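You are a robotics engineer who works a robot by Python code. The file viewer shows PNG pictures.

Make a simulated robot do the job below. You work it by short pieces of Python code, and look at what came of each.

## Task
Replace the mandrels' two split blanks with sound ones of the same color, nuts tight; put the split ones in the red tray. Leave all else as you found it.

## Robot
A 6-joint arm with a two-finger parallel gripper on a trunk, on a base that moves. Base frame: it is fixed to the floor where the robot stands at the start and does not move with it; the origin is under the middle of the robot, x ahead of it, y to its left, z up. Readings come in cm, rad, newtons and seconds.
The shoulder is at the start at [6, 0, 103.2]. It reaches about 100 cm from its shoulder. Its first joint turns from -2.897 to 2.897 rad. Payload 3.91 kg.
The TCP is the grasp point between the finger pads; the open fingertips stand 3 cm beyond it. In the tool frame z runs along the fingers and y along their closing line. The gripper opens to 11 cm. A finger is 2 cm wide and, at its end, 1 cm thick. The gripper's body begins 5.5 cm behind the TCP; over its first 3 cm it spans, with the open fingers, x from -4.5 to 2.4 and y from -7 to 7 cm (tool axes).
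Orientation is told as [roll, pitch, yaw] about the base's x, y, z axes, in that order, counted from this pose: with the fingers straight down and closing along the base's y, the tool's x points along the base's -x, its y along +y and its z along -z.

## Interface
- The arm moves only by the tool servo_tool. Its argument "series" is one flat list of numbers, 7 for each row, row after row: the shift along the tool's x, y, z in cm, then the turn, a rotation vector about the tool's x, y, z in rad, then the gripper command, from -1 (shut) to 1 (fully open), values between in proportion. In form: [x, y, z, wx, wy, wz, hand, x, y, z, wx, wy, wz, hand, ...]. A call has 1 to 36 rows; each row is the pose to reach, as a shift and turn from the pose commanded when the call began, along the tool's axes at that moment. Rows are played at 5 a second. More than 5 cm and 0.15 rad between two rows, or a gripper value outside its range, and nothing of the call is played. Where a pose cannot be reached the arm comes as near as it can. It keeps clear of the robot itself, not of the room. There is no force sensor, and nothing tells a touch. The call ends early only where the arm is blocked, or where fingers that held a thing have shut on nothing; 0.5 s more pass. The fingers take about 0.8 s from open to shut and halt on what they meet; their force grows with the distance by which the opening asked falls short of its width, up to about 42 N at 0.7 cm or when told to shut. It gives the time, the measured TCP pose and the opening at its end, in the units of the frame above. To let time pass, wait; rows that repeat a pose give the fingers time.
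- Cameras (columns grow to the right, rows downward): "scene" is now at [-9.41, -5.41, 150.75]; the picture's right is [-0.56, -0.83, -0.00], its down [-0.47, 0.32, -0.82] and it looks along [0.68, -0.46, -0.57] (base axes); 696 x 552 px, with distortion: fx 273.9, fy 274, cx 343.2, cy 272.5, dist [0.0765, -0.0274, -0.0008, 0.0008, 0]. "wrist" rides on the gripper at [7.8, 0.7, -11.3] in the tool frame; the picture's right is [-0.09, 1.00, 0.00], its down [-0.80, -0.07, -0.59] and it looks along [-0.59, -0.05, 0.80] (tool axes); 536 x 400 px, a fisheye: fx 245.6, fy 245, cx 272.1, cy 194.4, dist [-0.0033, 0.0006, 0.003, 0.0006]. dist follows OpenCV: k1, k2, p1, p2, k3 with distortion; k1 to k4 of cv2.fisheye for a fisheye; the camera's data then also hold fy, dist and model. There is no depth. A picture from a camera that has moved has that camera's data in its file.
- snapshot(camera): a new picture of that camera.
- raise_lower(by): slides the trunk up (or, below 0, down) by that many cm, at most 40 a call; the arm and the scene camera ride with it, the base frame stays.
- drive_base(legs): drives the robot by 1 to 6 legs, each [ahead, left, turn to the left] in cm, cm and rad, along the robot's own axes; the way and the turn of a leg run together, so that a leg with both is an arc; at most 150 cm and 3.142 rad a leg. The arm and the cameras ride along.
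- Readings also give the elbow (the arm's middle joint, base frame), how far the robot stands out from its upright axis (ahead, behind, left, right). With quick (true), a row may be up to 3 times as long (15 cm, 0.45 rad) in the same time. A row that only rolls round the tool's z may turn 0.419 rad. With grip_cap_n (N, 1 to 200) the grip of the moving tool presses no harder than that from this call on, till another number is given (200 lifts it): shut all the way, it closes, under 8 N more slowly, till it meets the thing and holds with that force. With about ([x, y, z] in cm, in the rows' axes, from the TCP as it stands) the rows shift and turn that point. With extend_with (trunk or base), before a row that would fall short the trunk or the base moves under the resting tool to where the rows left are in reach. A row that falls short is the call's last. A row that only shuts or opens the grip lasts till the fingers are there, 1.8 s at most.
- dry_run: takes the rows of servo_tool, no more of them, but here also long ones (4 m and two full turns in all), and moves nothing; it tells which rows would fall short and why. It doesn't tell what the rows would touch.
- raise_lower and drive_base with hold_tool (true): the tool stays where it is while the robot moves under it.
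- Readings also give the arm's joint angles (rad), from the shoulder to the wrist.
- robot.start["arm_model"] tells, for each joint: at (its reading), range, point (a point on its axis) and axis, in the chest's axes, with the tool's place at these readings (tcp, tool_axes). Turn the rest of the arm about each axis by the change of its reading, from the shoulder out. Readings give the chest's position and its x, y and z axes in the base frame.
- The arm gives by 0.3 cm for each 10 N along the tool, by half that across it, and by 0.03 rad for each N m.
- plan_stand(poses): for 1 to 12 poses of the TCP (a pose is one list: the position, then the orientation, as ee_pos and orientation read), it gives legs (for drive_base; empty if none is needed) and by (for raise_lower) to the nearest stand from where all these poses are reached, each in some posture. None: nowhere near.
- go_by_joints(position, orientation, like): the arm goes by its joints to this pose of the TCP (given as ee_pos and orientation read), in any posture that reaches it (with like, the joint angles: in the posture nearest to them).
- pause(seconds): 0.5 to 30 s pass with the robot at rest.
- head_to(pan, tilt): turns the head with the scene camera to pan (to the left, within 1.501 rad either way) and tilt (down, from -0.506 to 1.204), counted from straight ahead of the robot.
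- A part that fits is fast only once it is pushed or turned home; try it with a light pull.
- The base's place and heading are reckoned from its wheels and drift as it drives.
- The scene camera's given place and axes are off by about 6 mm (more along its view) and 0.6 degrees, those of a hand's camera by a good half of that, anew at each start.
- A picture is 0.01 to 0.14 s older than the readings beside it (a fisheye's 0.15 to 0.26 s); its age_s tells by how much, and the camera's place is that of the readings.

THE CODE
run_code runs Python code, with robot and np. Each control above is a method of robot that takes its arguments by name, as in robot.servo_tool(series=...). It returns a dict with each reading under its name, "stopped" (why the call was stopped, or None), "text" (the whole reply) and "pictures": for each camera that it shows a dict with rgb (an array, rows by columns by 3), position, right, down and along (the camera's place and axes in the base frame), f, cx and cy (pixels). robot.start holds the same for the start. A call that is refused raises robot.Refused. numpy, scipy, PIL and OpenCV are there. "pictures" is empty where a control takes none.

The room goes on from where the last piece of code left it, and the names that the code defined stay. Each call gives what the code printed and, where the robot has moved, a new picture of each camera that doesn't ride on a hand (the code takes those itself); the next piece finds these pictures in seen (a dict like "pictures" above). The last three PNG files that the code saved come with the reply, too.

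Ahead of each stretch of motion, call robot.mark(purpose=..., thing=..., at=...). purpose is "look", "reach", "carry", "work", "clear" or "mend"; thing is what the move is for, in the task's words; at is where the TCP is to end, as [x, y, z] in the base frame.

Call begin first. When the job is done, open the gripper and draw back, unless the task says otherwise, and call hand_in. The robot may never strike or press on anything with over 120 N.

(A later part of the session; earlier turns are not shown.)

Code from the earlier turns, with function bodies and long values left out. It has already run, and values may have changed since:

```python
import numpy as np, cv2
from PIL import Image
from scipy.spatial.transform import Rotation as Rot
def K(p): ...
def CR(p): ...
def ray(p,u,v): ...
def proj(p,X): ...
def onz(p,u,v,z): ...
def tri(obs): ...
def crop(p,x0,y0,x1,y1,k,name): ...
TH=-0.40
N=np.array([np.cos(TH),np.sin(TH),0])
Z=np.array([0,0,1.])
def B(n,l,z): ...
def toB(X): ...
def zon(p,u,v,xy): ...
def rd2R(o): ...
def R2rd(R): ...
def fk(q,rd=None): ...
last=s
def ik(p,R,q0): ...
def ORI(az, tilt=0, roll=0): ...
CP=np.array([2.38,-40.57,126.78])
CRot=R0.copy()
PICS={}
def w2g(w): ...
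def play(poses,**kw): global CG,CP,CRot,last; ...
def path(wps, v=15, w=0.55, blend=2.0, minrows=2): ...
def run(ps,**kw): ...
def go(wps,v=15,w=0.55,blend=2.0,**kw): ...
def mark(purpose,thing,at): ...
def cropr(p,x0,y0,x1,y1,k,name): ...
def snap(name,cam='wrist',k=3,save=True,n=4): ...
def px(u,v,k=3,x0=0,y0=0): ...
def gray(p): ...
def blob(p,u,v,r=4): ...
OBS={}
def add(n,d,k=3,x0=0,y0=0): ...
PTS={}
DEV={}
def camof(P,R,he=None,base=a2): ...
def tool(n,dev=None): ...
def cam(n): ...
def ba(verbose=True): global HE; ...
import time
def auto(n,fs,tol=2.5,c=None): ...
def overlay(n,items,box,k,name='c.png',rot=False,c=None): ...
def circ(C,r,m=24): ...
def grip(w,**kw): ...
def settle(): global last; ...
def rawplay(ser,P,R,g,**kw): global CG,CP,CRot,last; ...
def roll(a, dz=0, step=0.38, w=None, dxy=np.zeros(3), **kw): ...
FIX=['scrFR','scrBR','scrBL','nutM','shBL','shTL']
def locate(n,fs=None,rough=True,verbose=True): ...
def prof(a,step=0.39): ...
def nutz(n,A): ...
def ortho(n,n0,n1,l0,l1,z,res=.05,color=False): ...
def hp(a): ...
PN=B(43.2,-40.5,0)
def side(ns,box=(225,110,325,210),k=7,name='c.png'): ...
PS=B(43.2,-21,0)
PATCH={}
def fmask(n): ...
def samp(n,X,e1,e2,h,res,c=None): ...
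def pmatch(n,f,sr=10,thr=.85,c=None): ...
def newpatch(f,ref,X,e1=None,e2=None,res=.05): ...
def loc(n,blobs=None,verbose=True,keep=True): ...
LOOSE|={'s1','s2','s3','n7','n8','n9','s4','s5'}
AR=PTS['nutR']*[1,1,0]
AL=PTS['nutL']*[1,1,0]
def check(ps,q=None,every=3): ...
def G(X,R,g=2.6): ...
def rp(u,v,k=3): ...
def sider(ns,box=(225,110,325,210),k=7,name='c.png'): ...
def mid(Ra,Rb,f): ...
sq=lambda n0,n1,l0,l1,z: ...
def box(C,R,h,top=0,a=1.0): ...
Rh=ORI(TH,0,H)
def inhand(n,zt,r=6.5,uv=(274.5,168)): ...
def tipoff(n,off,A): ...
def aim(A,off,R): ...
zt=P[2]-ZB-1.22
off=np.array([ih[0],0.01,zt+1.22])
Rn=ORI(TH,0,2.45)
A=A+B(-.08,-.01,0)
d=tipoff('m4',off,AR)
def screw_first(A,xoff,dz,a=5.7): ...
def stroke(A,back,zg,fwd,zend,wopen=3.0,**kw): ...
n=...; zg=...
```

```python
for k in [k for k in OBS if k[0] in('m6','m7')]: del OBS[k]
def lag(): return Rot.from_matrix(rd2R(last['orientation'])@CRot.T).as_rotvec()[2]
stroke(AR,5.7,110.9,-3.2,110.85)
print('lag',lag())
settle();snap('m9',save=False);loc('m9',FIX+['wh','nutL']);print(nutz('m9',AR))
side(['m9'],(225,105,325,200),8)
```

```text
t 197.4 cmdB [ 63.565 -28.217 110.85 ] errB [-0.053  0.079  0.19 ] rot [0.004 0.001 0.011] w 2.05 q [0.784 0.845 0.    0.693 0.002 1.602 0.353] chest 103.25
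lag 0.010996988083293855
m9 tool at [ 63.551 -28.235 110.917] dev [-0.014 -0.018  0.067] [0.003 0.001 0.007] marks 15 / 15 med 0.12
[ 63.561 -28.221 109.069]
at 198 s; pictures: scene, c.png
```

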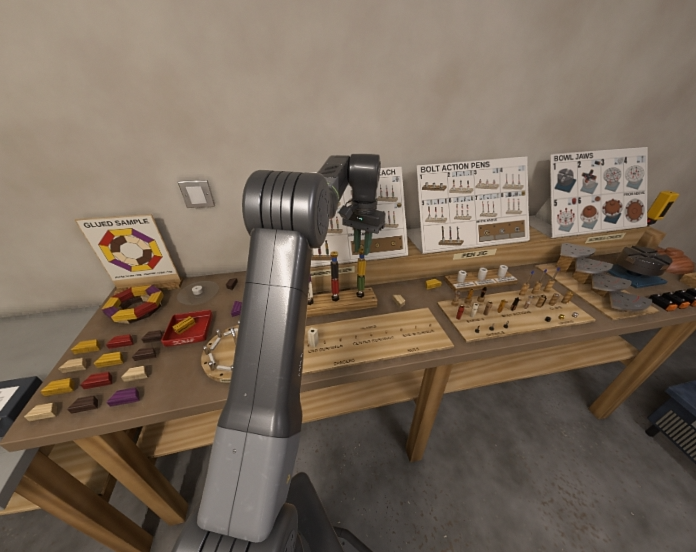

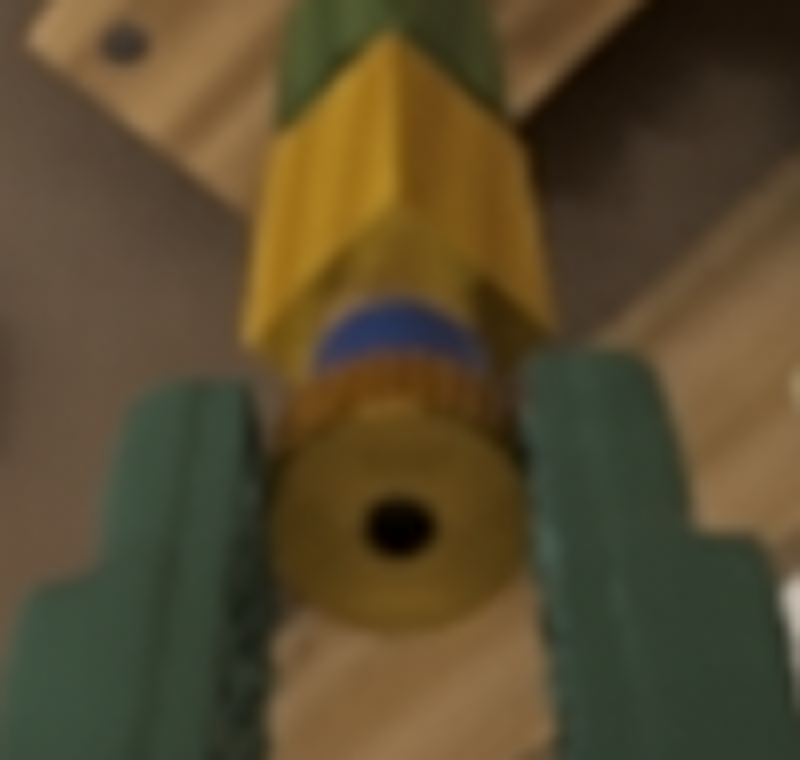

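```python
roll(-0.8,0,step=.15);print('lag',lag())
snap('m10',save=False);loc('m10',FIX+['wh','nutL']);print(nutz('m10',AR))
side(['m9','m10'],(235,115,315,195),8)
```

```text
t 199.7 cmdB [ 63.565 -28.217 110.85 ] errB [-0.04   0.073  0.18 ] rot [-0.     0.001  0.009] w 2.09 q [0.784 0.843 0.    0.696 0.    1.599 1.157] chest 103.24
lag 0.008999999249998055
m10 tool at [ 63.794 -28.126 111.431] dev [0.229 0.091 0.581] [0.005 0.003 0.026] marks 3 / 4 med 0.44
[ 63.812 -28.224 109.408]
at 200 s; pictures: scene, c.png
```

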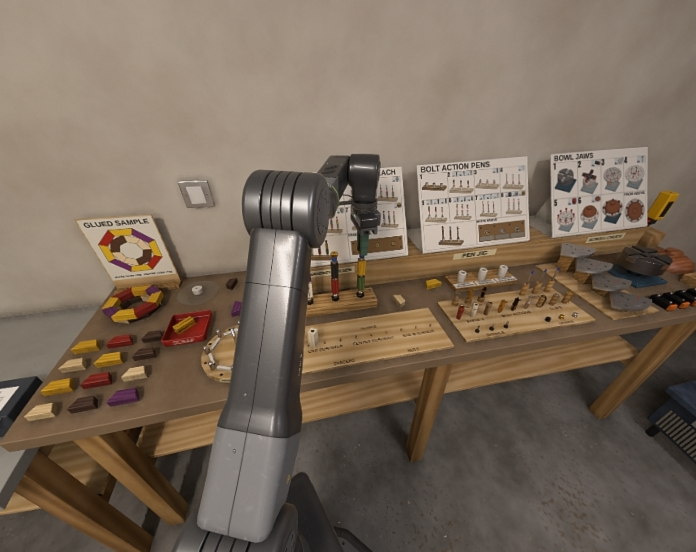

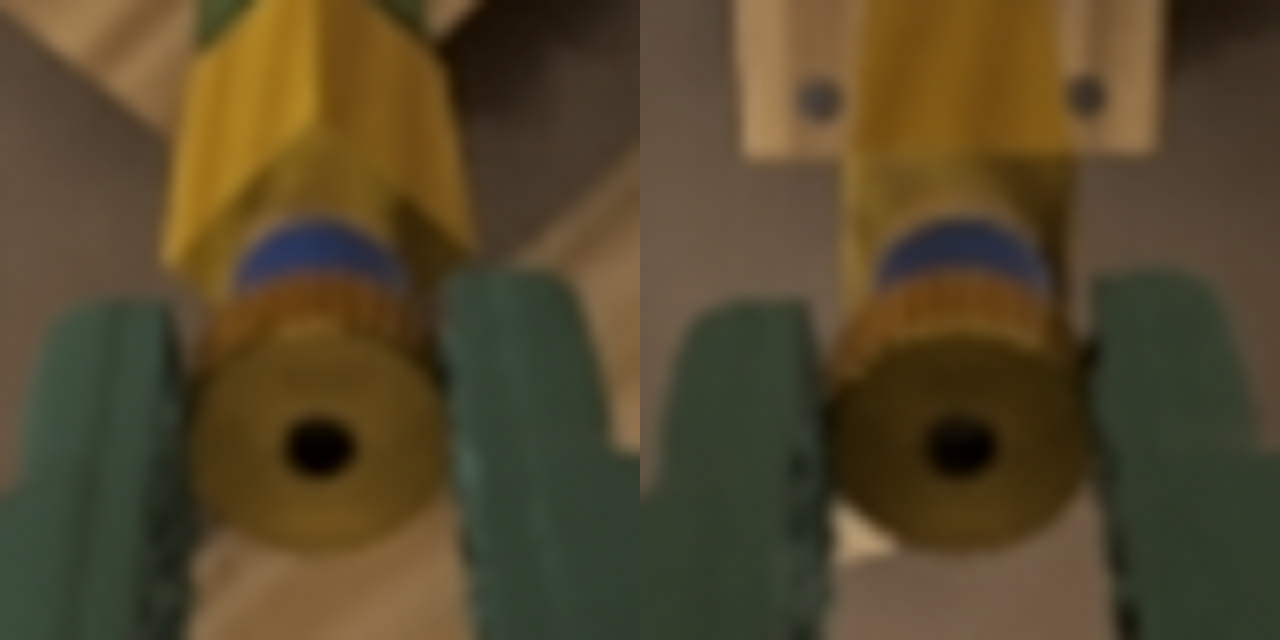

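```python
for k in [k for k in OBS if k[0]=='m10']: del OBS[k]
mark('clear','nut of the right mandrel',AR+113.5*Z)
grip(3.4)
mark('reach','nut of the left mandrel',AL+110.95*Z)
go([(AR+113.6*Z,ORI(TH,0,-1.75),None,10),(AL+B(0,-1,113.8),ORI(TH,0,-2.9),None),(AL+112.6*Z,ORI(TH,0,-2.97),None,4)],v=14,w=.7,blend=1)
settle();l1=snap('l1');loc('l1',FIX+['wh','nutL','nutR'])
auto('l1',['nutL']);add('l1',{})
LOOSE|={a for a,b in OBS if a not in ('a1','a2','a3','b4','n1','l1','y6','e7','y1')}
t0=time.time();ba(False);print(time.time()-t0)
for f in ['nutR','nutM','nutL','wh','scrFR','scrBR','scrBL','scrFL']: print(f,toB(PTS[f]))
```

```text
t 200.2 cmdB [ 63.565 -28.217 110.85 ] errB [-0.08   0.013  0.04 ] rot [ 0.002  0.002 -0.002] w 3.39 q [0.785 0.843 0.    0.696 0.    1.6   1.166] chest 103.24
t 203.4 cmdB [ 63.456 -11.183 112.6  ] errB [-0.03   0.195  0.05 ] rot [-0.002  0.004  0.001] w 3.39 q [ 0.517  0.681  0.     0.932 -0.002  1.531  2.852] chest 103.23
l1 tool at [ 63.392 -11.073 112.632] dev [-0.064  0.11   0.032] [-0.002  0.002  0.001] marks 13 / 13 med 0.23
l1 [('nutL', -0.0, -0.0)]
HE [  7.906   0.56  -11.073  -0.486  -0.532   1.596] sd [0.043 0.041 0.109 0.002 0.002 0.002] rms 0.4076826647612491
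7.190757513046265
nutR [ 63.564 -28.213 108.977]
nutM [ 63.526 -19.731 108.979]
nutL [ 63.466 -11.238 108.958]
wh [ 48.132 -10.646  94.153]
scrFR [ 61.446 -32.117  91.195]
scrBR [ 65.861 -32.085  91.245]
scrBL [65.742 -7.324 91.235]
scrFL [61.299 -7.276 91.173]
at 204 s; pictures: scene, l1.png
```

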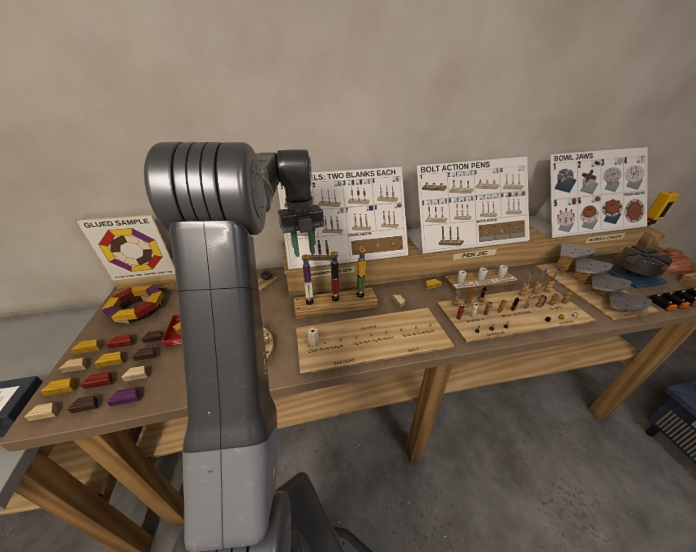

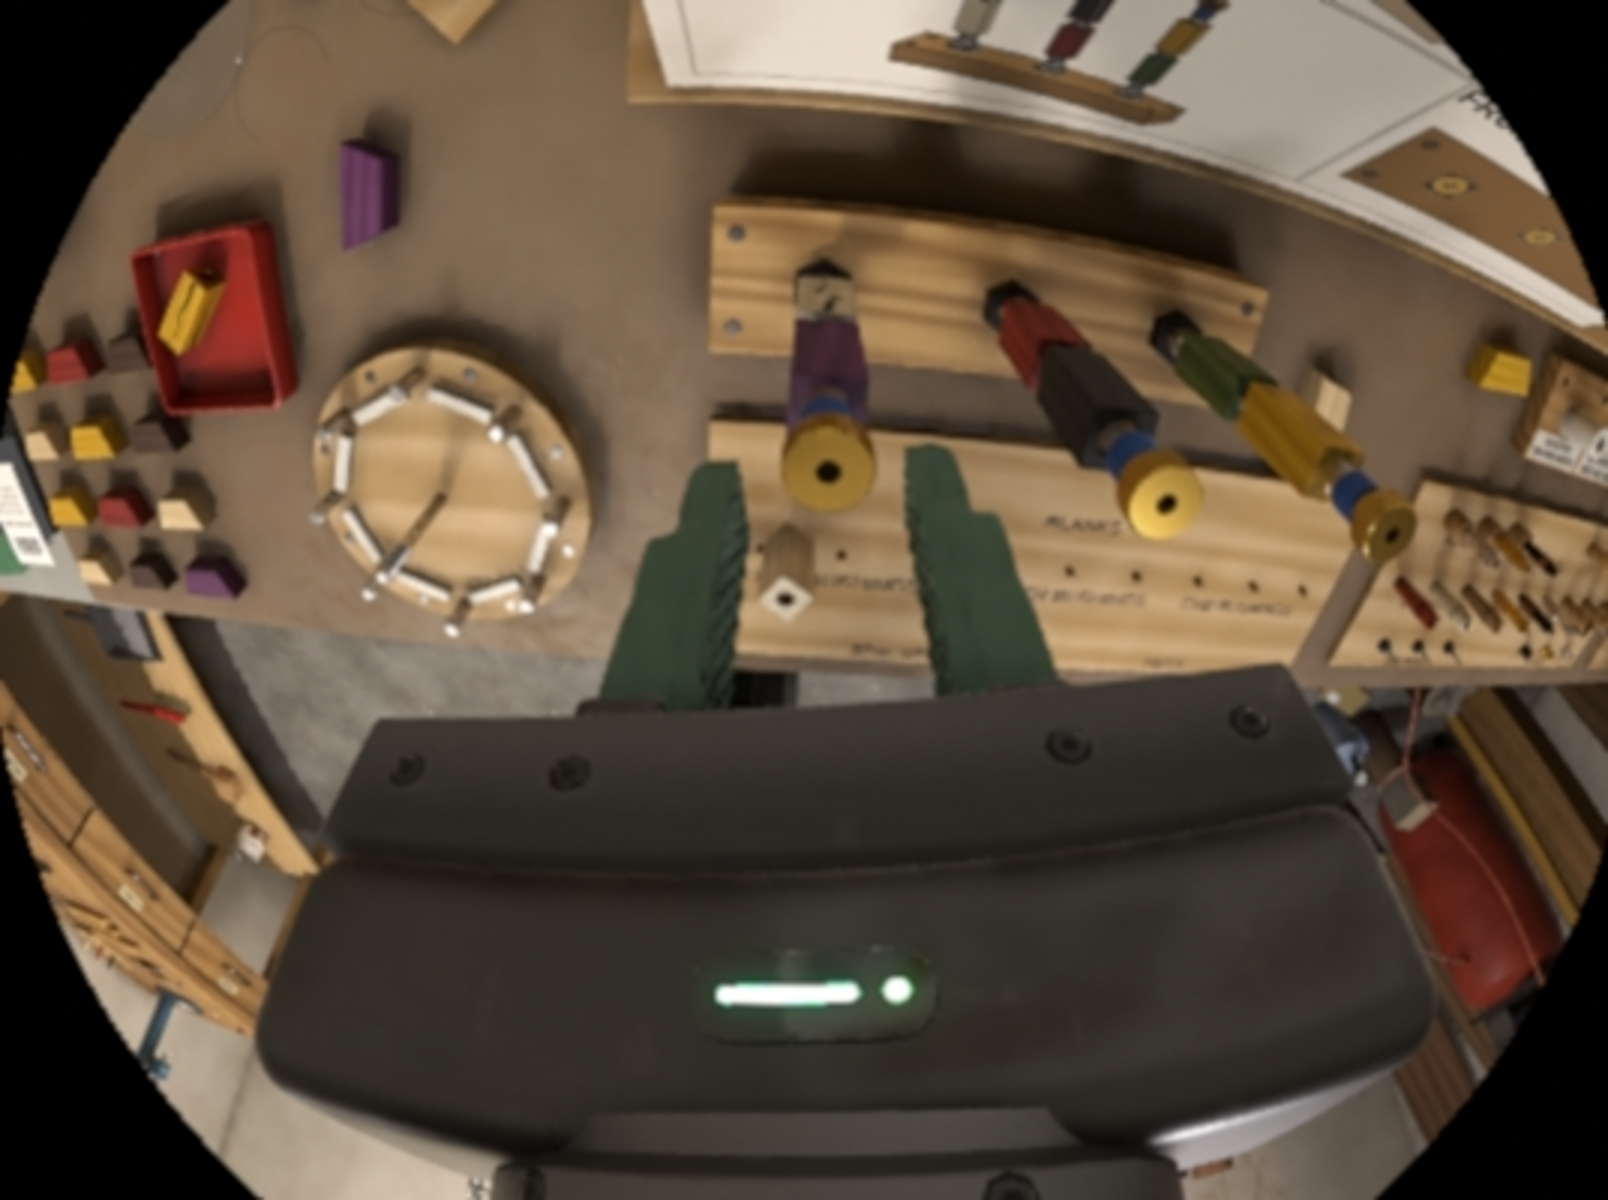

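```python
ZB=float(np.median([PTS[f][2] for f in PATCH]));DZ=PTS['nutR'][2]-109.104;print(ZB,DZ,toB(DEV['l1'][:3]),toB(DEV['y1'][:3]),toB(DEV['y2'][:3]))
AR=PTS['nutR']*[1,1,0];AL=PTS['nutL']*[1,1,0];FIX=['scrFR','scrBR','scrBL','scrFL','nutM','nutR','shBL','shTL']
AC=AL+B(.02,-.04,0)
go([(AC+110.92*Z,None,3.1)],v=4)
grip(0)
snap('l2',save=False);loc('l2',FIX+['wh']);print(nutz('l2',AL))
mark('work','nut of the left mandrel',AL+111.8*Z)
roll(5.7,0.13,step=0.33)
for zg,ze in [(111.04,111.2),(111.16,111.32),(111.27,111.68)]:
    stroke(AC,-5.7,zg,5.7,ze)
settle();snap('l3',save=False);loc('l3',FIX+['wh']);print(nutz('l3',AL))
side(['l2','l3'],(235,115,315,195),8)
```

```text
89.01708768800522 -0.12722820520474443 [-0.054  0.036  0.03 ] [ 0.017  0.028 -0.026] [ 0.003 -0.027 -0.03 ]
t 205.3 cmdB [ 63.486 -11.278 110.92 ] errB [-0.061 -0.015 -0.06 ] rot [-0.002 -0.002  0.004] w 3.08 q [ 0.52   0.686  0.     0.972 -0.002  1.48   2.848] chest 103.23
t 206.0 cmdB [ 63.486 -11.278 110.92 ] errB [-0.063  0.169 -0.12 ] rot [ 0.002 -0.002  0.004] w 2.05 q [0.52  0.689 0.    0.969 0.002 1.484 2.847] chest 103.23
l2 tool at [ 63.456 -11.23  110.882] dev [-0.03   0.048 -0.038] [ 0.002 -0.004  0.003] marks 13 / 13 med 0.17
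[ 63.464 -11.225 108.964]
t 210.4 cmdB [ 63.486 -11.278 111.05 ] errB [ 0.007  0.079 -0.01 ] rot [0.005 0.006 0.007] w 2.01 q [ 0.52   0.691  0.     0.962  0.002  1.494 -2.859] chest 103.23
t 219.2 cmdB [ 63.486 -11.278 111.2  ] errB [-0.007  0.062  0.08 ] rot [0.    0.    0.002] w 2.01 q [ 0.518  0.688  0.     0.96   0.     1.494 -2.85 ] chest 103.24
t 228.0 cmdB [ 63.486 -11.278 111.32 ] errB [ 0.036  0.037 -0.04 ] rot [0.002 0.005 0.003] w 2.01 q [ 0.52   0.689  0.     0.956  0.002  1.499 -2.854] chest 103.23
t 236.6 cmdB [ 63.486 -11.278 111.68 ] errB [ 0.019  0.051 -0.23 ] rot [-0.001  0.003  0.005] w 2.01 q [ 0.518  0.686  0.     0.956 -0.002  1.499 -2.852] chest 103.23
l3 tool at [ 63.461 -11.246 111.42 ] dev [-0.025  0.031 -0.26 ] [-0.001  0.001  0.002] marks 24 / 24 med 0.1
[ 63.454 -11.26  109.412]
at 237 s; pictures: scene, c.png
```

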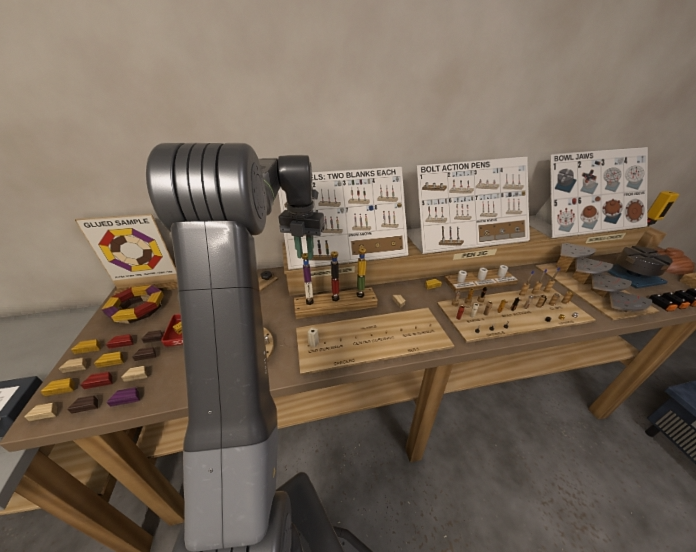

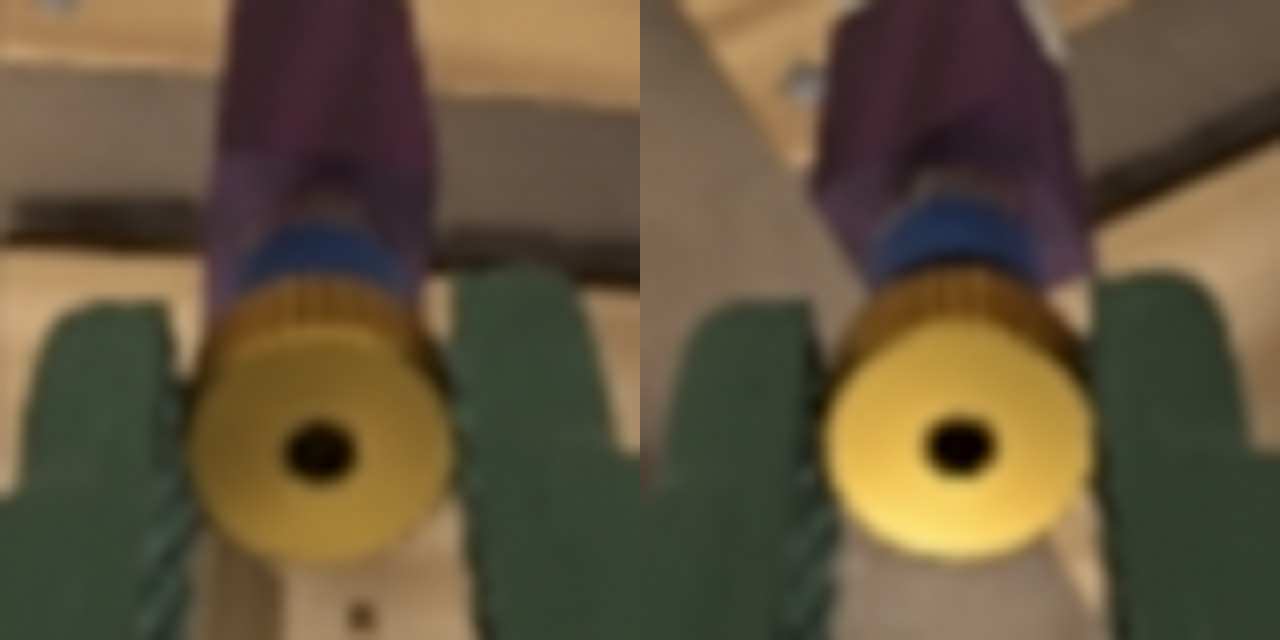

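```python
stroke(AC,-5.7,111.38,5.7,111.8)
settle();snap('l4',save=False);loc('l4',FIX+['wh']);zn=nutz('l4',AL)[2];print(zn)
assert zn>109.68
zt=tool('l4')[0][2]-zn;print('top in hand',zt)
PN=B(43.2,-36.5,0);Rn=ORI(TH,0,2.1)
mark('carry','nut of the left mandrel',PN+92.3*Z)
go([(AC+113.8*Z,None,None,6),(B(55,-17,112.5),ORI(TH,0,2.5),None),(PN+B(.7,1.5,99),Rn,None),(PN+93.8*Z,None,None,12),(PN+(ZB+1.22+zt-.03)*Z,None,None,3.5)],v=20,blend=1.5)
snap('l5',save=False);loc('l5')
mark('clear','nut of the left mandrel',CP)
grip(3.2)
snap('l6',save=False);loc('l6');side(['l5','l6'],(225,115,325,195),7)
```

```text
t 245.7 cmdB [ 63.486 -11.278 111.8  ] errB [0.024 0.064 0.03 ] rot [0.002 0.001 0.001] w 2.01 q [ 0.518  0.686  0.     0.948  0.     1.51  -2.85 ] chest 103.23
l4 tool at [ 63.491 -11.274 111.78 ] dev [ 0.006  0.004 -0.02 ] [ 0.001 -0.    -0.002] marks 24 / 24 med 0.11
109.6291802425156
Traceback (most recent call last):
  File "code58", line 4, in <module>
    assert zn>109.68
           ^^^^^^^^^
AssertionError
at 246 s; pictures: scene
```

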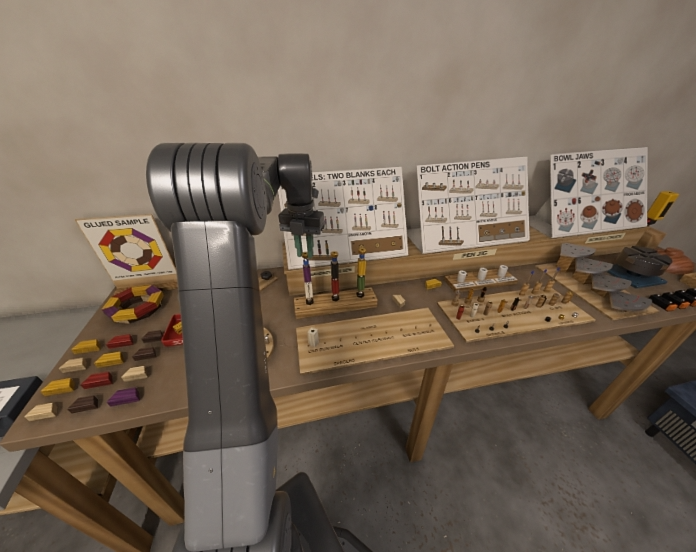

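```python
PN=B(43.2,-36.5,0);Rn=ORI(TH,0,2.1)
mark('carry','nut of the left mandrel',PN+92.3*Z)
go([(AC+112.4*Z,None,None)],v=2)
snap('l4b',save=False);loc('l4b',FIX+['wh']);print(nutz('l4b',AL),[blob(PICS[n],274.5,170,7) for n in ['l2','l3','l4','l4b']])
zn=nutz('l4b',AL)[2]
assert zn>109.95
zt=2.08
go([(AC+113.8*Z,None,None,8),(B(55,-17,112.5),ORI(TH,0,2.5),None),(PN+B(.7,1.5,99),Rn,None),(PN+93.8*Z,None,None,12),(PN+(ZB+1.22+zt-.02)*Z,None,None,3.5)],v=20,blend=1.2)
snap('l5',save=False);loc('l5')
mark('clear','nut of the left mandrel',CP)
grip(3.2)
snap('l6',save=False);loc('l6');side(['l5','l6'],(225,115,325,195),7)
```

```text
t 247.3 cmdB [ 63.486 -11.278 112.4  ] errB [0.031 0.176 0.06 ] rot [ 0.001  0.002 -0.003] w 2.01 q [ 0.518  0.684  0.     0.934  0.     1.524 -2.847] chest 103.23
l4b tool at [ 63.482 -11.235 112.356] dev [-0.003  0.043 -0.044] [ 0.001 -0.001 -0.003] marks 25 / 25 med 0.12
[ 63.467 -11.236 110.247] [(np.float64(274.40969276866224), np.float64(171.0440083038596)), (np.float64(274.6301653723038), np.float64(170.3048387181551)), (np.float64(274.5801373696759), np.float64(169.67893016510465)), (np.float64(274.57911397951034), np.float64(169.6778575581675))]
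t 250.9 cmdB [ 43.2   -36.5    92.297] errB [-0.14   0.008  0.303] rot [0.003 0.003 0.003] w 2.01 q [ 1.08   0.773  0.     1.393  0.002  0.977 -2.786] chest 103.11
l5 tool at [ 43.11  -36.48   92.607] dev [-0.09  0.02  0.31] [ 0.001 -0.     0.002] marks 4 / 6 med 0.41
t 252.8 cmdB [ 43.2   -36.5    92.297] errB [ 0.008 -0.06   0.123] rot [0.003 0.003 0.003] w 3.23 q [ 1.08   0.777  0.     1.389  0.002  0.977 -2.784] chest 103.1
l6 tool at [ 43.099 -36.577  92.336] dev [-0.101 -0.077  0.039] [ 0.003 -0.001  0.013] marks 3 / 5 med 0.59
at 253 s; pictures: scene, c.png
```

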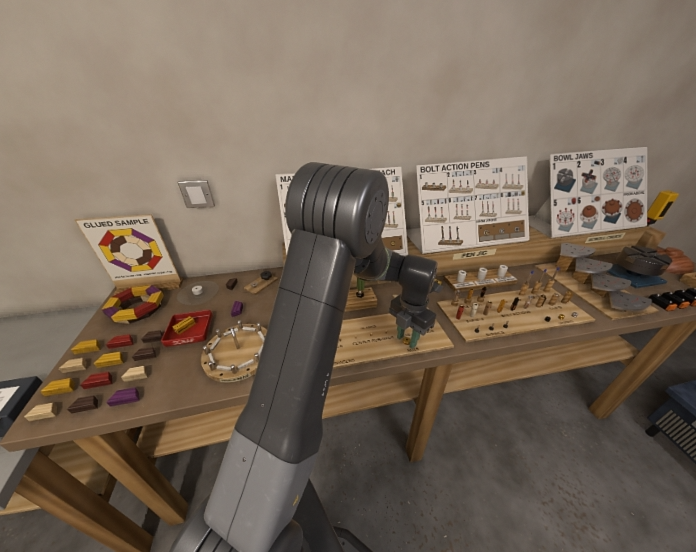

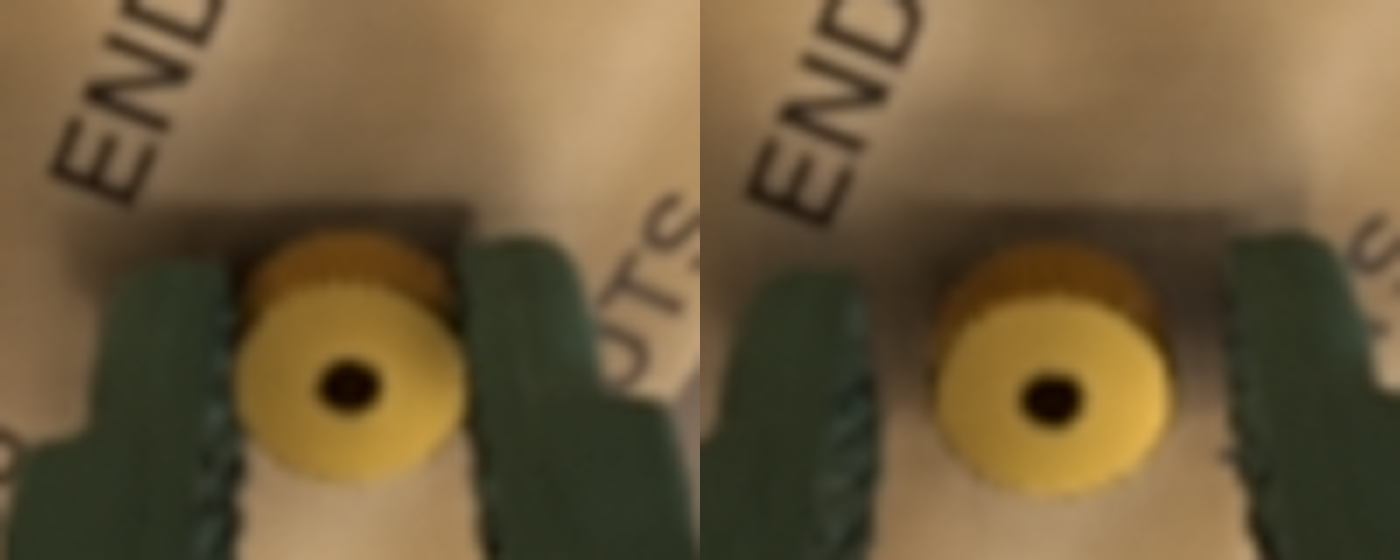

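```python
mark('reach','spacer of the left mandrel',AL+109.8*Z)
go([(PN+98.5*Z,None,None,12),(B(54,-22,111.5),ORI(TH,0,1.7),2.8),(AC+B(-1.3,-1.3,113.4),Rh,None),(AC+112.3*Z,None,None,7),(AC+109.8*Z,None,None,5)],v=20,blend=1.3)
grip(0,grip_cap_n=25)
snap('l7',save=False);loc('l7',FIX+['wh'])
assert 1.4<last['width']<1.6
mark('carry','spacer of the left mandrel',PS+92.6*Z)
go([(AC+113.6*Z,None,None,6),(B(55,-15,112),None,None),(PS+B(1,.5,99.5),None,None),(PS+94.2*Z,None,None,12),(PS+92.55*Z,None,None,3.5)],v=18,blend=1.3)
snap('l8',save=False);loc('l8')
side(['l7','l8'],(225,115,325,195),7)
```

```text
t 257.6 cmdB [ 63.486 -11.278 109.8  ] errB [ 0.06  -0.072  0.13 ] rot [-0.002  0.004  0.001] w 2.89 q [ 0.518  0.698  0.     0.981 -0.003  1.464 -1.691] chest 103.23
t 259.0 cmdB [ 63.486 -11.278 109.8  ] errB [-0.004  0.107  0.19 ] rot [-0.004  0.001  0.001] w 1.49 q [ 0.518  0.695  0.     0.986 -0.003  1.459 -1.691] chest 103.24
l7 tool at [ 63.527 -11.312 109.971] dev [ 0.041 -0.034  0.171] [-0.002  0.004  0.002] marks 12 / 12 med 0.09
t 263.5 cmdB [ 43.2  -21.    92.55] errB [ 0.108 -0.003  0.04 ] rot [0.001 0.003 0.003] w 1.49 q [ 0.803  0.613  0.     1.703 -0.002  0.827 -1.976] chest 103.18
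l8 tool at [ 43.171 -21.003  92.591] dev [-0.029 -0.003  0.041] [-0.     0.     0.005] marks 5 / 5 med 0.05
at 264 s; pictures: scene, c.png
```

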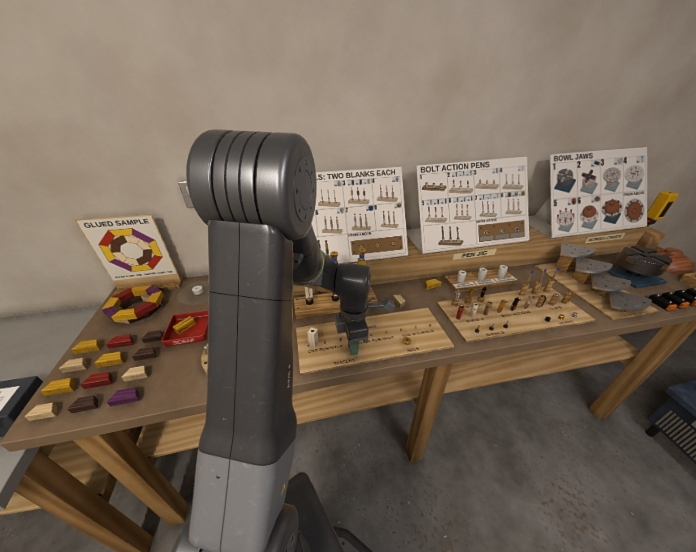

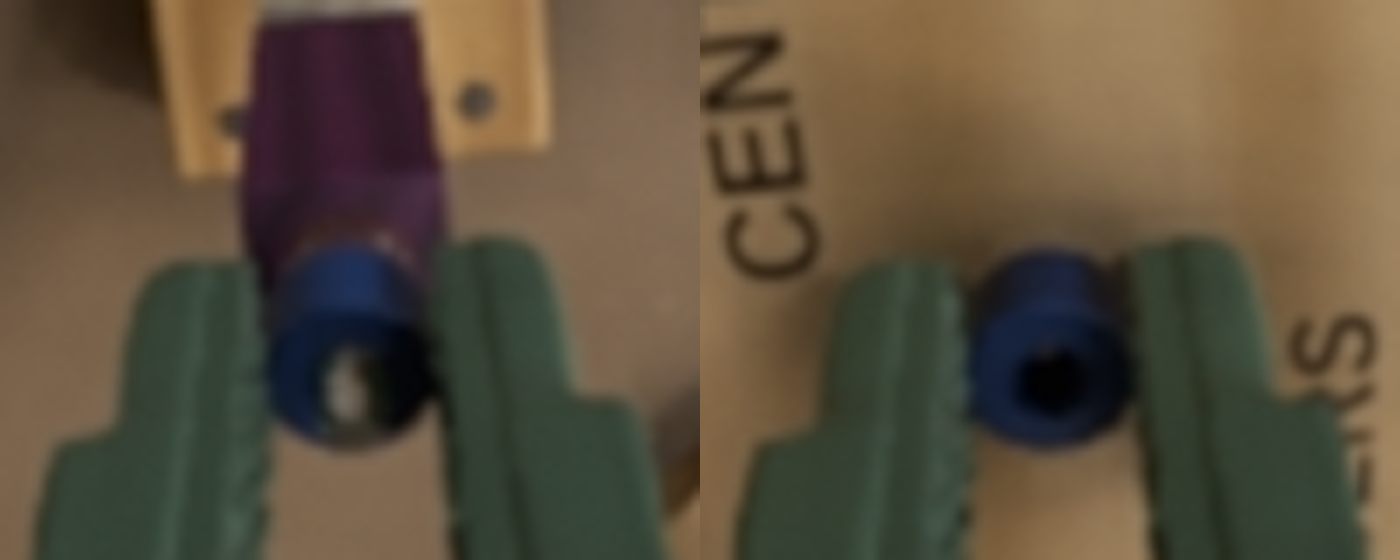

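```python
mark('clear','spacer of the left mandrel',CP)
grip(2.8,grip_cap_n=200)
snap('l9',save=False);loc('l9')
mark('reach','purple blank',AL+106*Z)
go([(PS+98.5*Z,None,None,12),(B(54,-16,111.5),None,3.4),(AC+B(-1.6,-.8,113.4),Rh,None),(AC+112.3*Z,None,None,8),(AC+105.9*Z,None,None,8)],v=20,blend=1.3)
grip(0,grip_cap_n=25)
snap('p1',save=False);loc('p1',FIX+['wh'])
PP=B(52.3,-33,0)
mark('carry','purple blank',PP+94.8*Z)
go([(AC+115.2*Z,None,None)],v=6)
snap('p2',save=False);loc('p2',FIX+['wh'])
side(['l9','p1','p2'],(230,90,320,230),5)
```

```text
t 264.3 cmdB [ 43.2  -21.    92.55] errB [ 0.096 -0.052  0.07 ] rot [0.001 0.003 0.003] w 2.8 q [ 0.805  0.613  0.     1.702 -0.002  0.831 -1.977] chest 103.17
l9 tool at [ 43.263 -21.02   92.556] dev [ 0.063 -0.02   0.006] [-0.    -0.     0.004] marks 5 / 5 med 0.06
t 268.4 cmdB [ 63.486 -11.278 105.9  ] errB [ 0.024  0.064 -0.05 ] rot [-0.001  0.003  0.003] w 3.41 q [ 0.52   0.724  0.     1.049 -0.003  1.368 -1.693] chest 103.27
t 269.6 cmdB [ 63.486 -11.278 105.9  ] errB [-0.181  0.01   0.09 ] rot [-0.001  0.003  0.003] w 2.05 q [ 0.522  0.723  0.     1.051 -0.002  1.368 -1.695] chest 103.27
p1 tool at [ 63.516 -11.368 105.925] dev [ 0.03  -0.091  0.025] [-0.003  0.001  0.003] marks 10 / 10 med 0.07
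t 271.9 cmdB [ 63.486 -11.278 115.2  ] errB [ 0.053 -0.054  0.14 ] rot [-0.001  0.003  0.003] w 2.05 q [ 0.52   0.674  0.     0.871 -0.002  1.599 -1.693] chest 103.27
p2 tool at [ 63.618 -11.348 115.055] dev [ 0.132 -0.07  -0.145] [-0.     0.002  0.003] marks 13 / 13 med 0.07
at 272 s; pictures: scene, c.png
```

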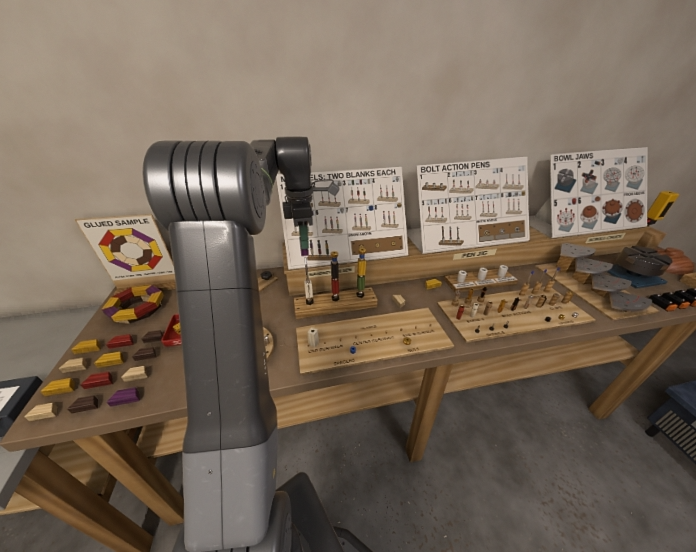

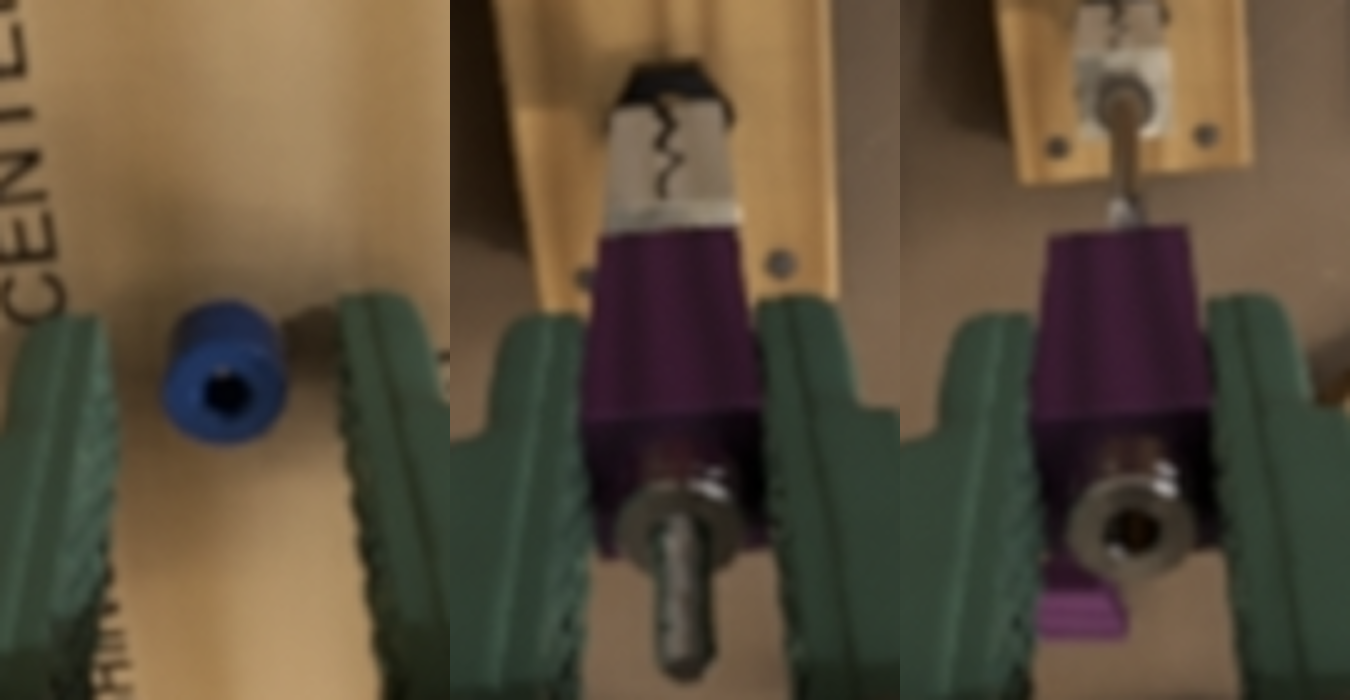

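```python
PP=B(51.5,-33.5,0)
mark('carry','purple blank',PP+94.7*Z)
go([(AC+B(-1,0,116.2),None,None,10),(B(54,-18,115),None,None),(PP+B(0,1,102),None,None),(PP+96.2*Z,None,None,12),(PP+94.68*Z,None,None,3.5)],v=18,blend=1.3)
snap('p3',save=False);loc('p3')
mark('clear','purple blank',CP)
grip(3.2,grip_cap_n=200)
snap('p4',save=False);loc('p4')
side(['p3','p4'],(220,90,330,230),5)
for n in ['y1','y2']: overlay(n,[tool(n)[0]+np.array([[x,sg*(PICS[n]['rd']['width']/2+.3),z] for x in (-1,1) for z in np.arange(-2,3.01,.5) for sg in (-1,1)])@tool(n)[1].T],(215,130,335,230),8,name=n+'.png',rot=True)
```

```text
t 275.5 cmdB [ 51.5  -33.5   94.68] errB [-0.114 -0.037  0.18 ] rot [-0.001  0.003  0.003] w 2.05 q [ 0.948  0.817  0.     1.229 -0.003  1.096 -2.119] chest 103.07
p3 tool at [ 51.54  -33.607  94.791] dev [ 0.04  -0.107  0.111] [0.002 0.004 0.003] marks 9 / 9 med 0.16
t 276.2 cmdB [ 51.5  -33.5   94.68] errB [-0.117 -0.081  0.2  ] rot [0.001 0.003 0.003] w 3.24 q [ 0.948  0.817  0.     1.227 -0.003  1.1   -2.121] chest 103.07
p4 tool at [ 51.513 -33.552  94.74 ] dev [ 0.013 -0.052  0.06 ] [0.002 0.004 0.002] marks 8 / 8 med 0.18
at 276 s; pictures: scene, c.png, y1.png, y2.png
```

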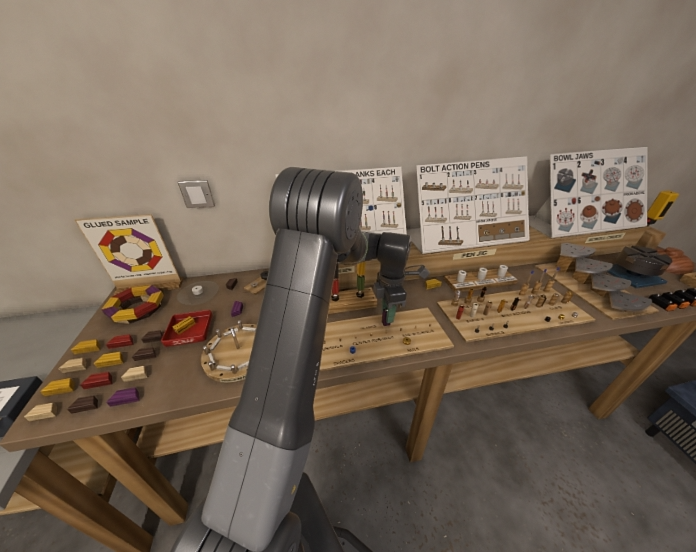

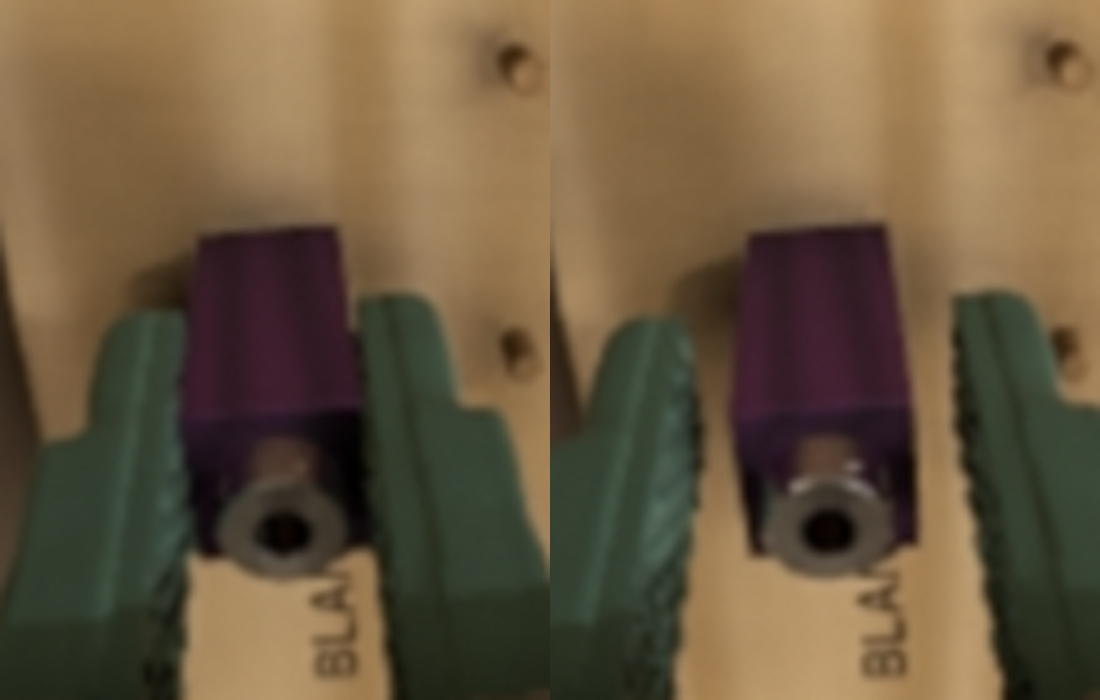

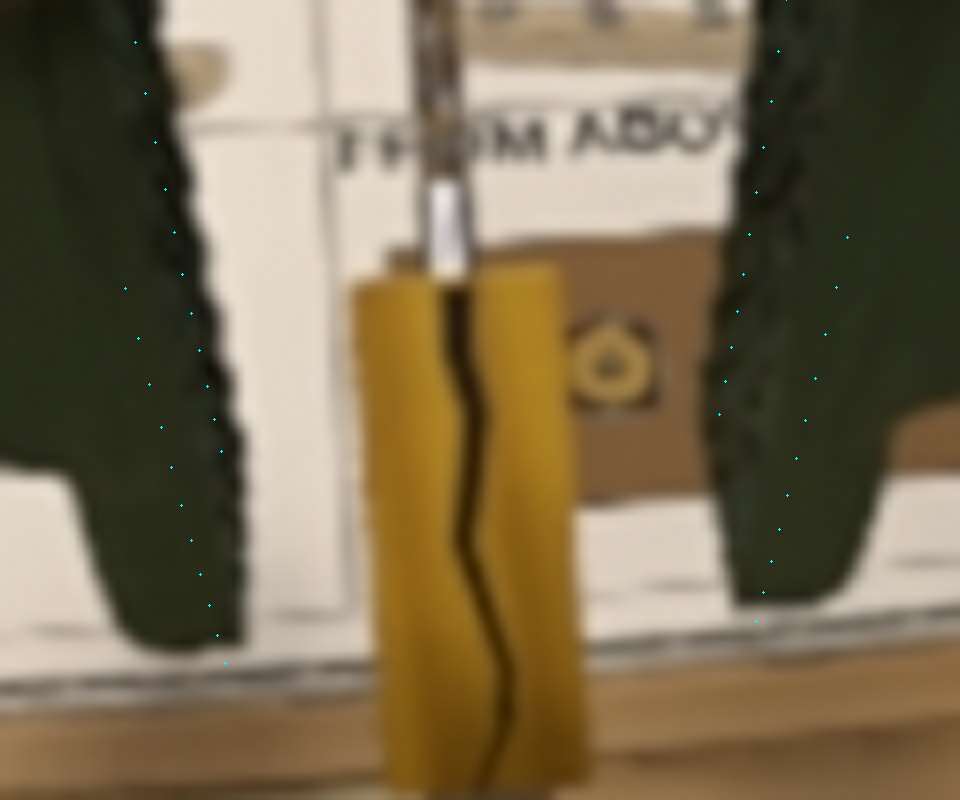

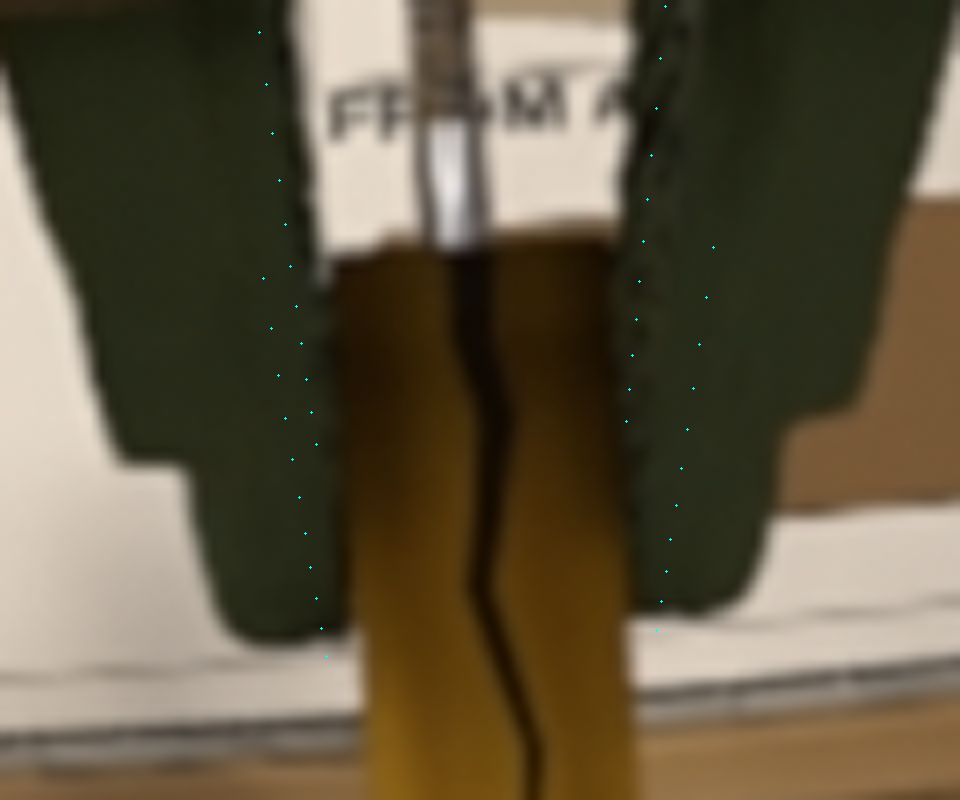

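```python
e1=PTS['shTL']-PTS['shBL'];e2=(AL-AR)/np.linalg.norm(AL-AR);e1-=e2*(e1@e2);e1/=np.linalg.norm(e1);nS=np.cross(e1,e2);print(toB(e1))
def onplane(c,u,v,P0,nn): o,d=ray(c,u,v);return o+d*((P0-o)@nn)/(d@nn)
def occl(c,X,axes=None):
    o=c['position']
    for A_ in (AR,AL,PTS['nutM']*[1,1,0]):
        d=X-o;t=np.clip((A_-o)[:2]@d[:2]/(d[:2]@d[:2]),0,1);Q=o+t*d
        if np.linalg.norm((Q-A_)[:2])<2.3 and Q[2]<110.5: return True
    return False
cnt=0
for ref in ['l3','n3','a3']:
    c=cam(ref);g=gray(PICS[ref]);pts=cv2.goodFeaturesToTrack(g,150,.03,12,mask=(1-fmask(ref)).astype(np.uint8),blockSize=9)
    for u,v in pts[:,0]:
        X=onplane(c,u,v,PTS['shBL'],nS);b=toB(X)
        if not(-46<b[1]<-6 and 101<b[2]<120) or (X-c['position'])@c['along']<0 or occl(c,X): continue
        if any(np.linalg.norm(X-PTS[f])<1.9 for f in PATCH): continue
        if samp(ref,X,e1,e2,3,.07)[3]>2.2: continue
        newpatch('q%d'%cnt,ref,X,e1,e2,.07);cnt+=1
print(cnt)
_pm=pmatch
def pmatch(n,f,sr=10,thr=.88,c=None):
    if occl(c or cam(n),PTS[f]): return None
    return _pm(n,f,sr,thr,c)
for n in ['a2','a3','b4','n1','n3','s1','y1','y2','y6','e7','m9','l1','l2','l3','l7','p1','p2']:
    k=0
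    for f in PATCH:
        if f[0]=='q' and PATCH[f][0]!=n:
            uv=pmatch(n,f,8,.9)
            if uv: OBS[(n,f)]=uv+(.3,);k+=1
    print(n,k,end='; ')
LOOSE|={a for a,b in OBS if a not in ('a1','a2','a3','b4','n1','l1','y6','e7','y1')}
for f in [f for f in PATCH if sum(b==f for a,b in OBS)<3]:
    del PATCH[f]
    for k in [k for k in OBS if k[1]==f]: del OBS[k]
t0=time.time();ba(False);print(time.time()-t0)
for f in ['nutR','nutM','nutL','wh','scrFL']: print(f,toB(PTS[f]))
print([(f,toB(PTS[f])[1:].round(0).tolist(),round(float((PTS[f]-PTS['shBL'])@nS),2),sum(b==f for a,b in OBS)) for f in PATCH if f[0]=='q'])
```

```text
[0.499 0.003 0.867]
56
a2 1; a3 16; b4 6; n1 10; n3 1; s1 13; y1 1; y2 5; y6 17; e7 14; m9 12; l1 7; l2 7; l3 0; l7 14; p1 13; p2 17; HE [  7.919   0.57  -11.039  -0.486  -0.532   1.597] sd [0.037 0.037 0.104 0.001 0.001 0.002] rms 0.4063576064002486
15.758289575576782
nutR [ 63.576 -28.211 108.926]
nutM [ 63.535 -19.724 108.933]
nutL [ 63.48  -11.225 108.917]
wh [ 48.14  -10.64   94.107]
scrFL [61.324 -7.316 91.156]
[('q0', [-12.0, 102.0], 0.01, 10), ('q3', [-7.0, 108.0], -0.02, 4), ('q4', [-29.0, 107.0], 0.0, 5), ('q5', [-21.0, 101.0], -0.01, 14), ('q6', [-19.0, 106.0], 0.02, 8), ('q7', [-17.0, 107.0], 0.02, 7), ('q8', [-14.0, 107.0], 0.03, 5), ('q10', [-28.0, 105.0], -0.0, 5), ('q11', [-19.0, 102.0], 0.01, 13), ('q13', [-16.0, 103.0], 0.02, 10), ('q15', [-14.0, 110.0], 0.04, 5), ('q17', [-22.0, 110.0], 0.02, 3), ('q18', [-24.0, 109.0], 0.03, 3), ('q20', [-20.0, 110.0], 0.03, 4), ('q21', [-12.0, 110.0], 0.07, 4), ('q22', [-28.0, 102.0], 0.01, 8), ('q23', [-16.0, 104.0], 0.02, 8), ('q24', [-9.0, 110.0], 0.05, 4), ('q27', [-30.0, 104.0], 0.02, 7), ('q28', [-29.0, 109.0], 0.02, 5), ('q29', [-19.0, 104.0], 0.01, 11), ('q30', [-13.0, 112.0], 0.05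, 3), ('q31', [-14.0, 105.0], 0.03, 7), ('q32', [-26.0, 108.0], 0.01, 5), ('q34', [-30.0, 113.0], 0.01, 4), ('q35', [-31.0, 107.0], -0.0, 4), ('q36', [-32.0, 113.0], 0.02, 4), ('q41', [-27.0, 114.0], 0.03, 4), ('q46', [-32.0, 110.0], 0.01, 4), ('q54', [-30.0, 111.0], 0.03, 4)]
at 276 s; pictures: none, as the robot has not moved
```

```python
AR=PTS['nutR']*[1,1,0];AL=PTS['nutL']*[1,1,0];ZB=float(np.median([PTS[f][2] for f in PATCH if f[0]!='q']));print(ZB)
c=cam('y1')
for nm,A_,uv,r_ in [('rod top',AR,(765,503),.2),('y top',AR,(775,612),1),('y bot',AR,(786,807),1),('g top',AR,(790,837),1),('g bot',AR,(800,1001),1),('L nut top',AL,(228,541),1.05)]: print(nm,toB(zon(c,*rp(*uv),A_-N*r_))[2])
Rc=ORI(TH,.6);oc=np.array([.8,0,3.0])
def GC(X): return X-Rc@oc
mark('reach','centre bushing of the left mandrel',GC(AL+99.42*Z))
ps=path([(PP+101*Z,None,None,12),(GC(B(55,-18,103)),mid(Rh,Rc,.72),2.8),(GC(AL+B(-3.2,0,100.6)),Rc,None),(GC(AL+B(-2.3,0,100.1)),Rc,None,3.5)],v=16,w=.7,blend=1.2)
q=check(ps)
for X in [AL+99.4*Z,AL+110*Z,B(47.7,-27.6,90),B(47.7,-23,90)]: print(ik(GC(X),Rc,q)[0])
run(ps)
settle();snap('c1',save=False);loc('c1')
Image.fromarray(PICS['c1']['rgb'][:245]).resize((1608,735),Image.BICUBIC).rotate(180).save('c2.png')
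overlay('c1',[box(AL+99.25*Z,ORI(TH),5.2),circ(AL+100.15*Z,.7),circ(AL+100.7*Z,.42)],(235,70,315,190),8,rot=True)
```

```text
88.96313430190068
rod top 108.322113374996
y top 105.36648052239121
y bot 100.12854647087298
g top 99.26126428665431
g bot 93.98152086431121
L nut top 108.81365161425053
0 tip [ 51.5 -33.5  92.3] cam [ 50.9 -41.4 106.6] [ 0.95  0.81  1.22  0.    1.11 -2.12] 0.0
3 tip [ 51.6 -32.8  98.2] cam [ 50.5 -40.9 112.4] [ 0.95  0.73  1.17  0.02  1.23 -2.08] 0.0
6 tip [ 52.9 -27.1 100. ] cam [ 47.  -35.4 112.7] [ 0.91  0.64  1.27  0.18  1.16 -1.72] 0.0
9 tip [ 54.3 -21.6 101.8] cam [ 44.  -28.2 112.7] [ 0.85  0.53  1.39  0.3   1.   -1.33] 0.0
12 tip [ 56.6 -16.1 102.7] cam [ 43.3 -19.3 111.6] [ 0.73  0.45  1.52  0.34  0.76 -0.88] 0.0
15 tip [ 61.2 -11.2 100.9] cam [ 46.6 -10.6 108.2] [ 0.56  0.48  1.6   0.2   0.47 -0.32] 0.0
17 tip [ 61.8 -11.2 100.6] cam [ 47.2 -10.6 107.9] [ 0.56  0.5   1.58  0.2   0.47 -0.32] 0.0
rows 18 max joint step 0.23
[ 0.554  0.553  0.     1.526  0.191  0.474 -0.297]
[ 0.552  0.426  0.     1.39   0.128  0.734 -0.222]
[ 1.086  0.622  0.     1.666  0.822  0.511 -1.348]
[ 0.999  0.577  0.     1.753  0.856  0.436 -1.319]
t 280.1 cmdB [ 60.146 -11.225 103.028] errB [0.04  0.094 0.022] rot [-0.     0.001  0.003] w 2.96 q [ 0.56   0.501  0.     1.581  0.202  0.475 -0.316] chest 103.19
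c1 tool at [ 60.221 -11.167 103.165] dev [0.075 0.058 0.138] [ 0.002 -0.003  0.003] marks 3 / 3 med 0.08
at 281 s; pictures: scene, c2.png, c.png
```

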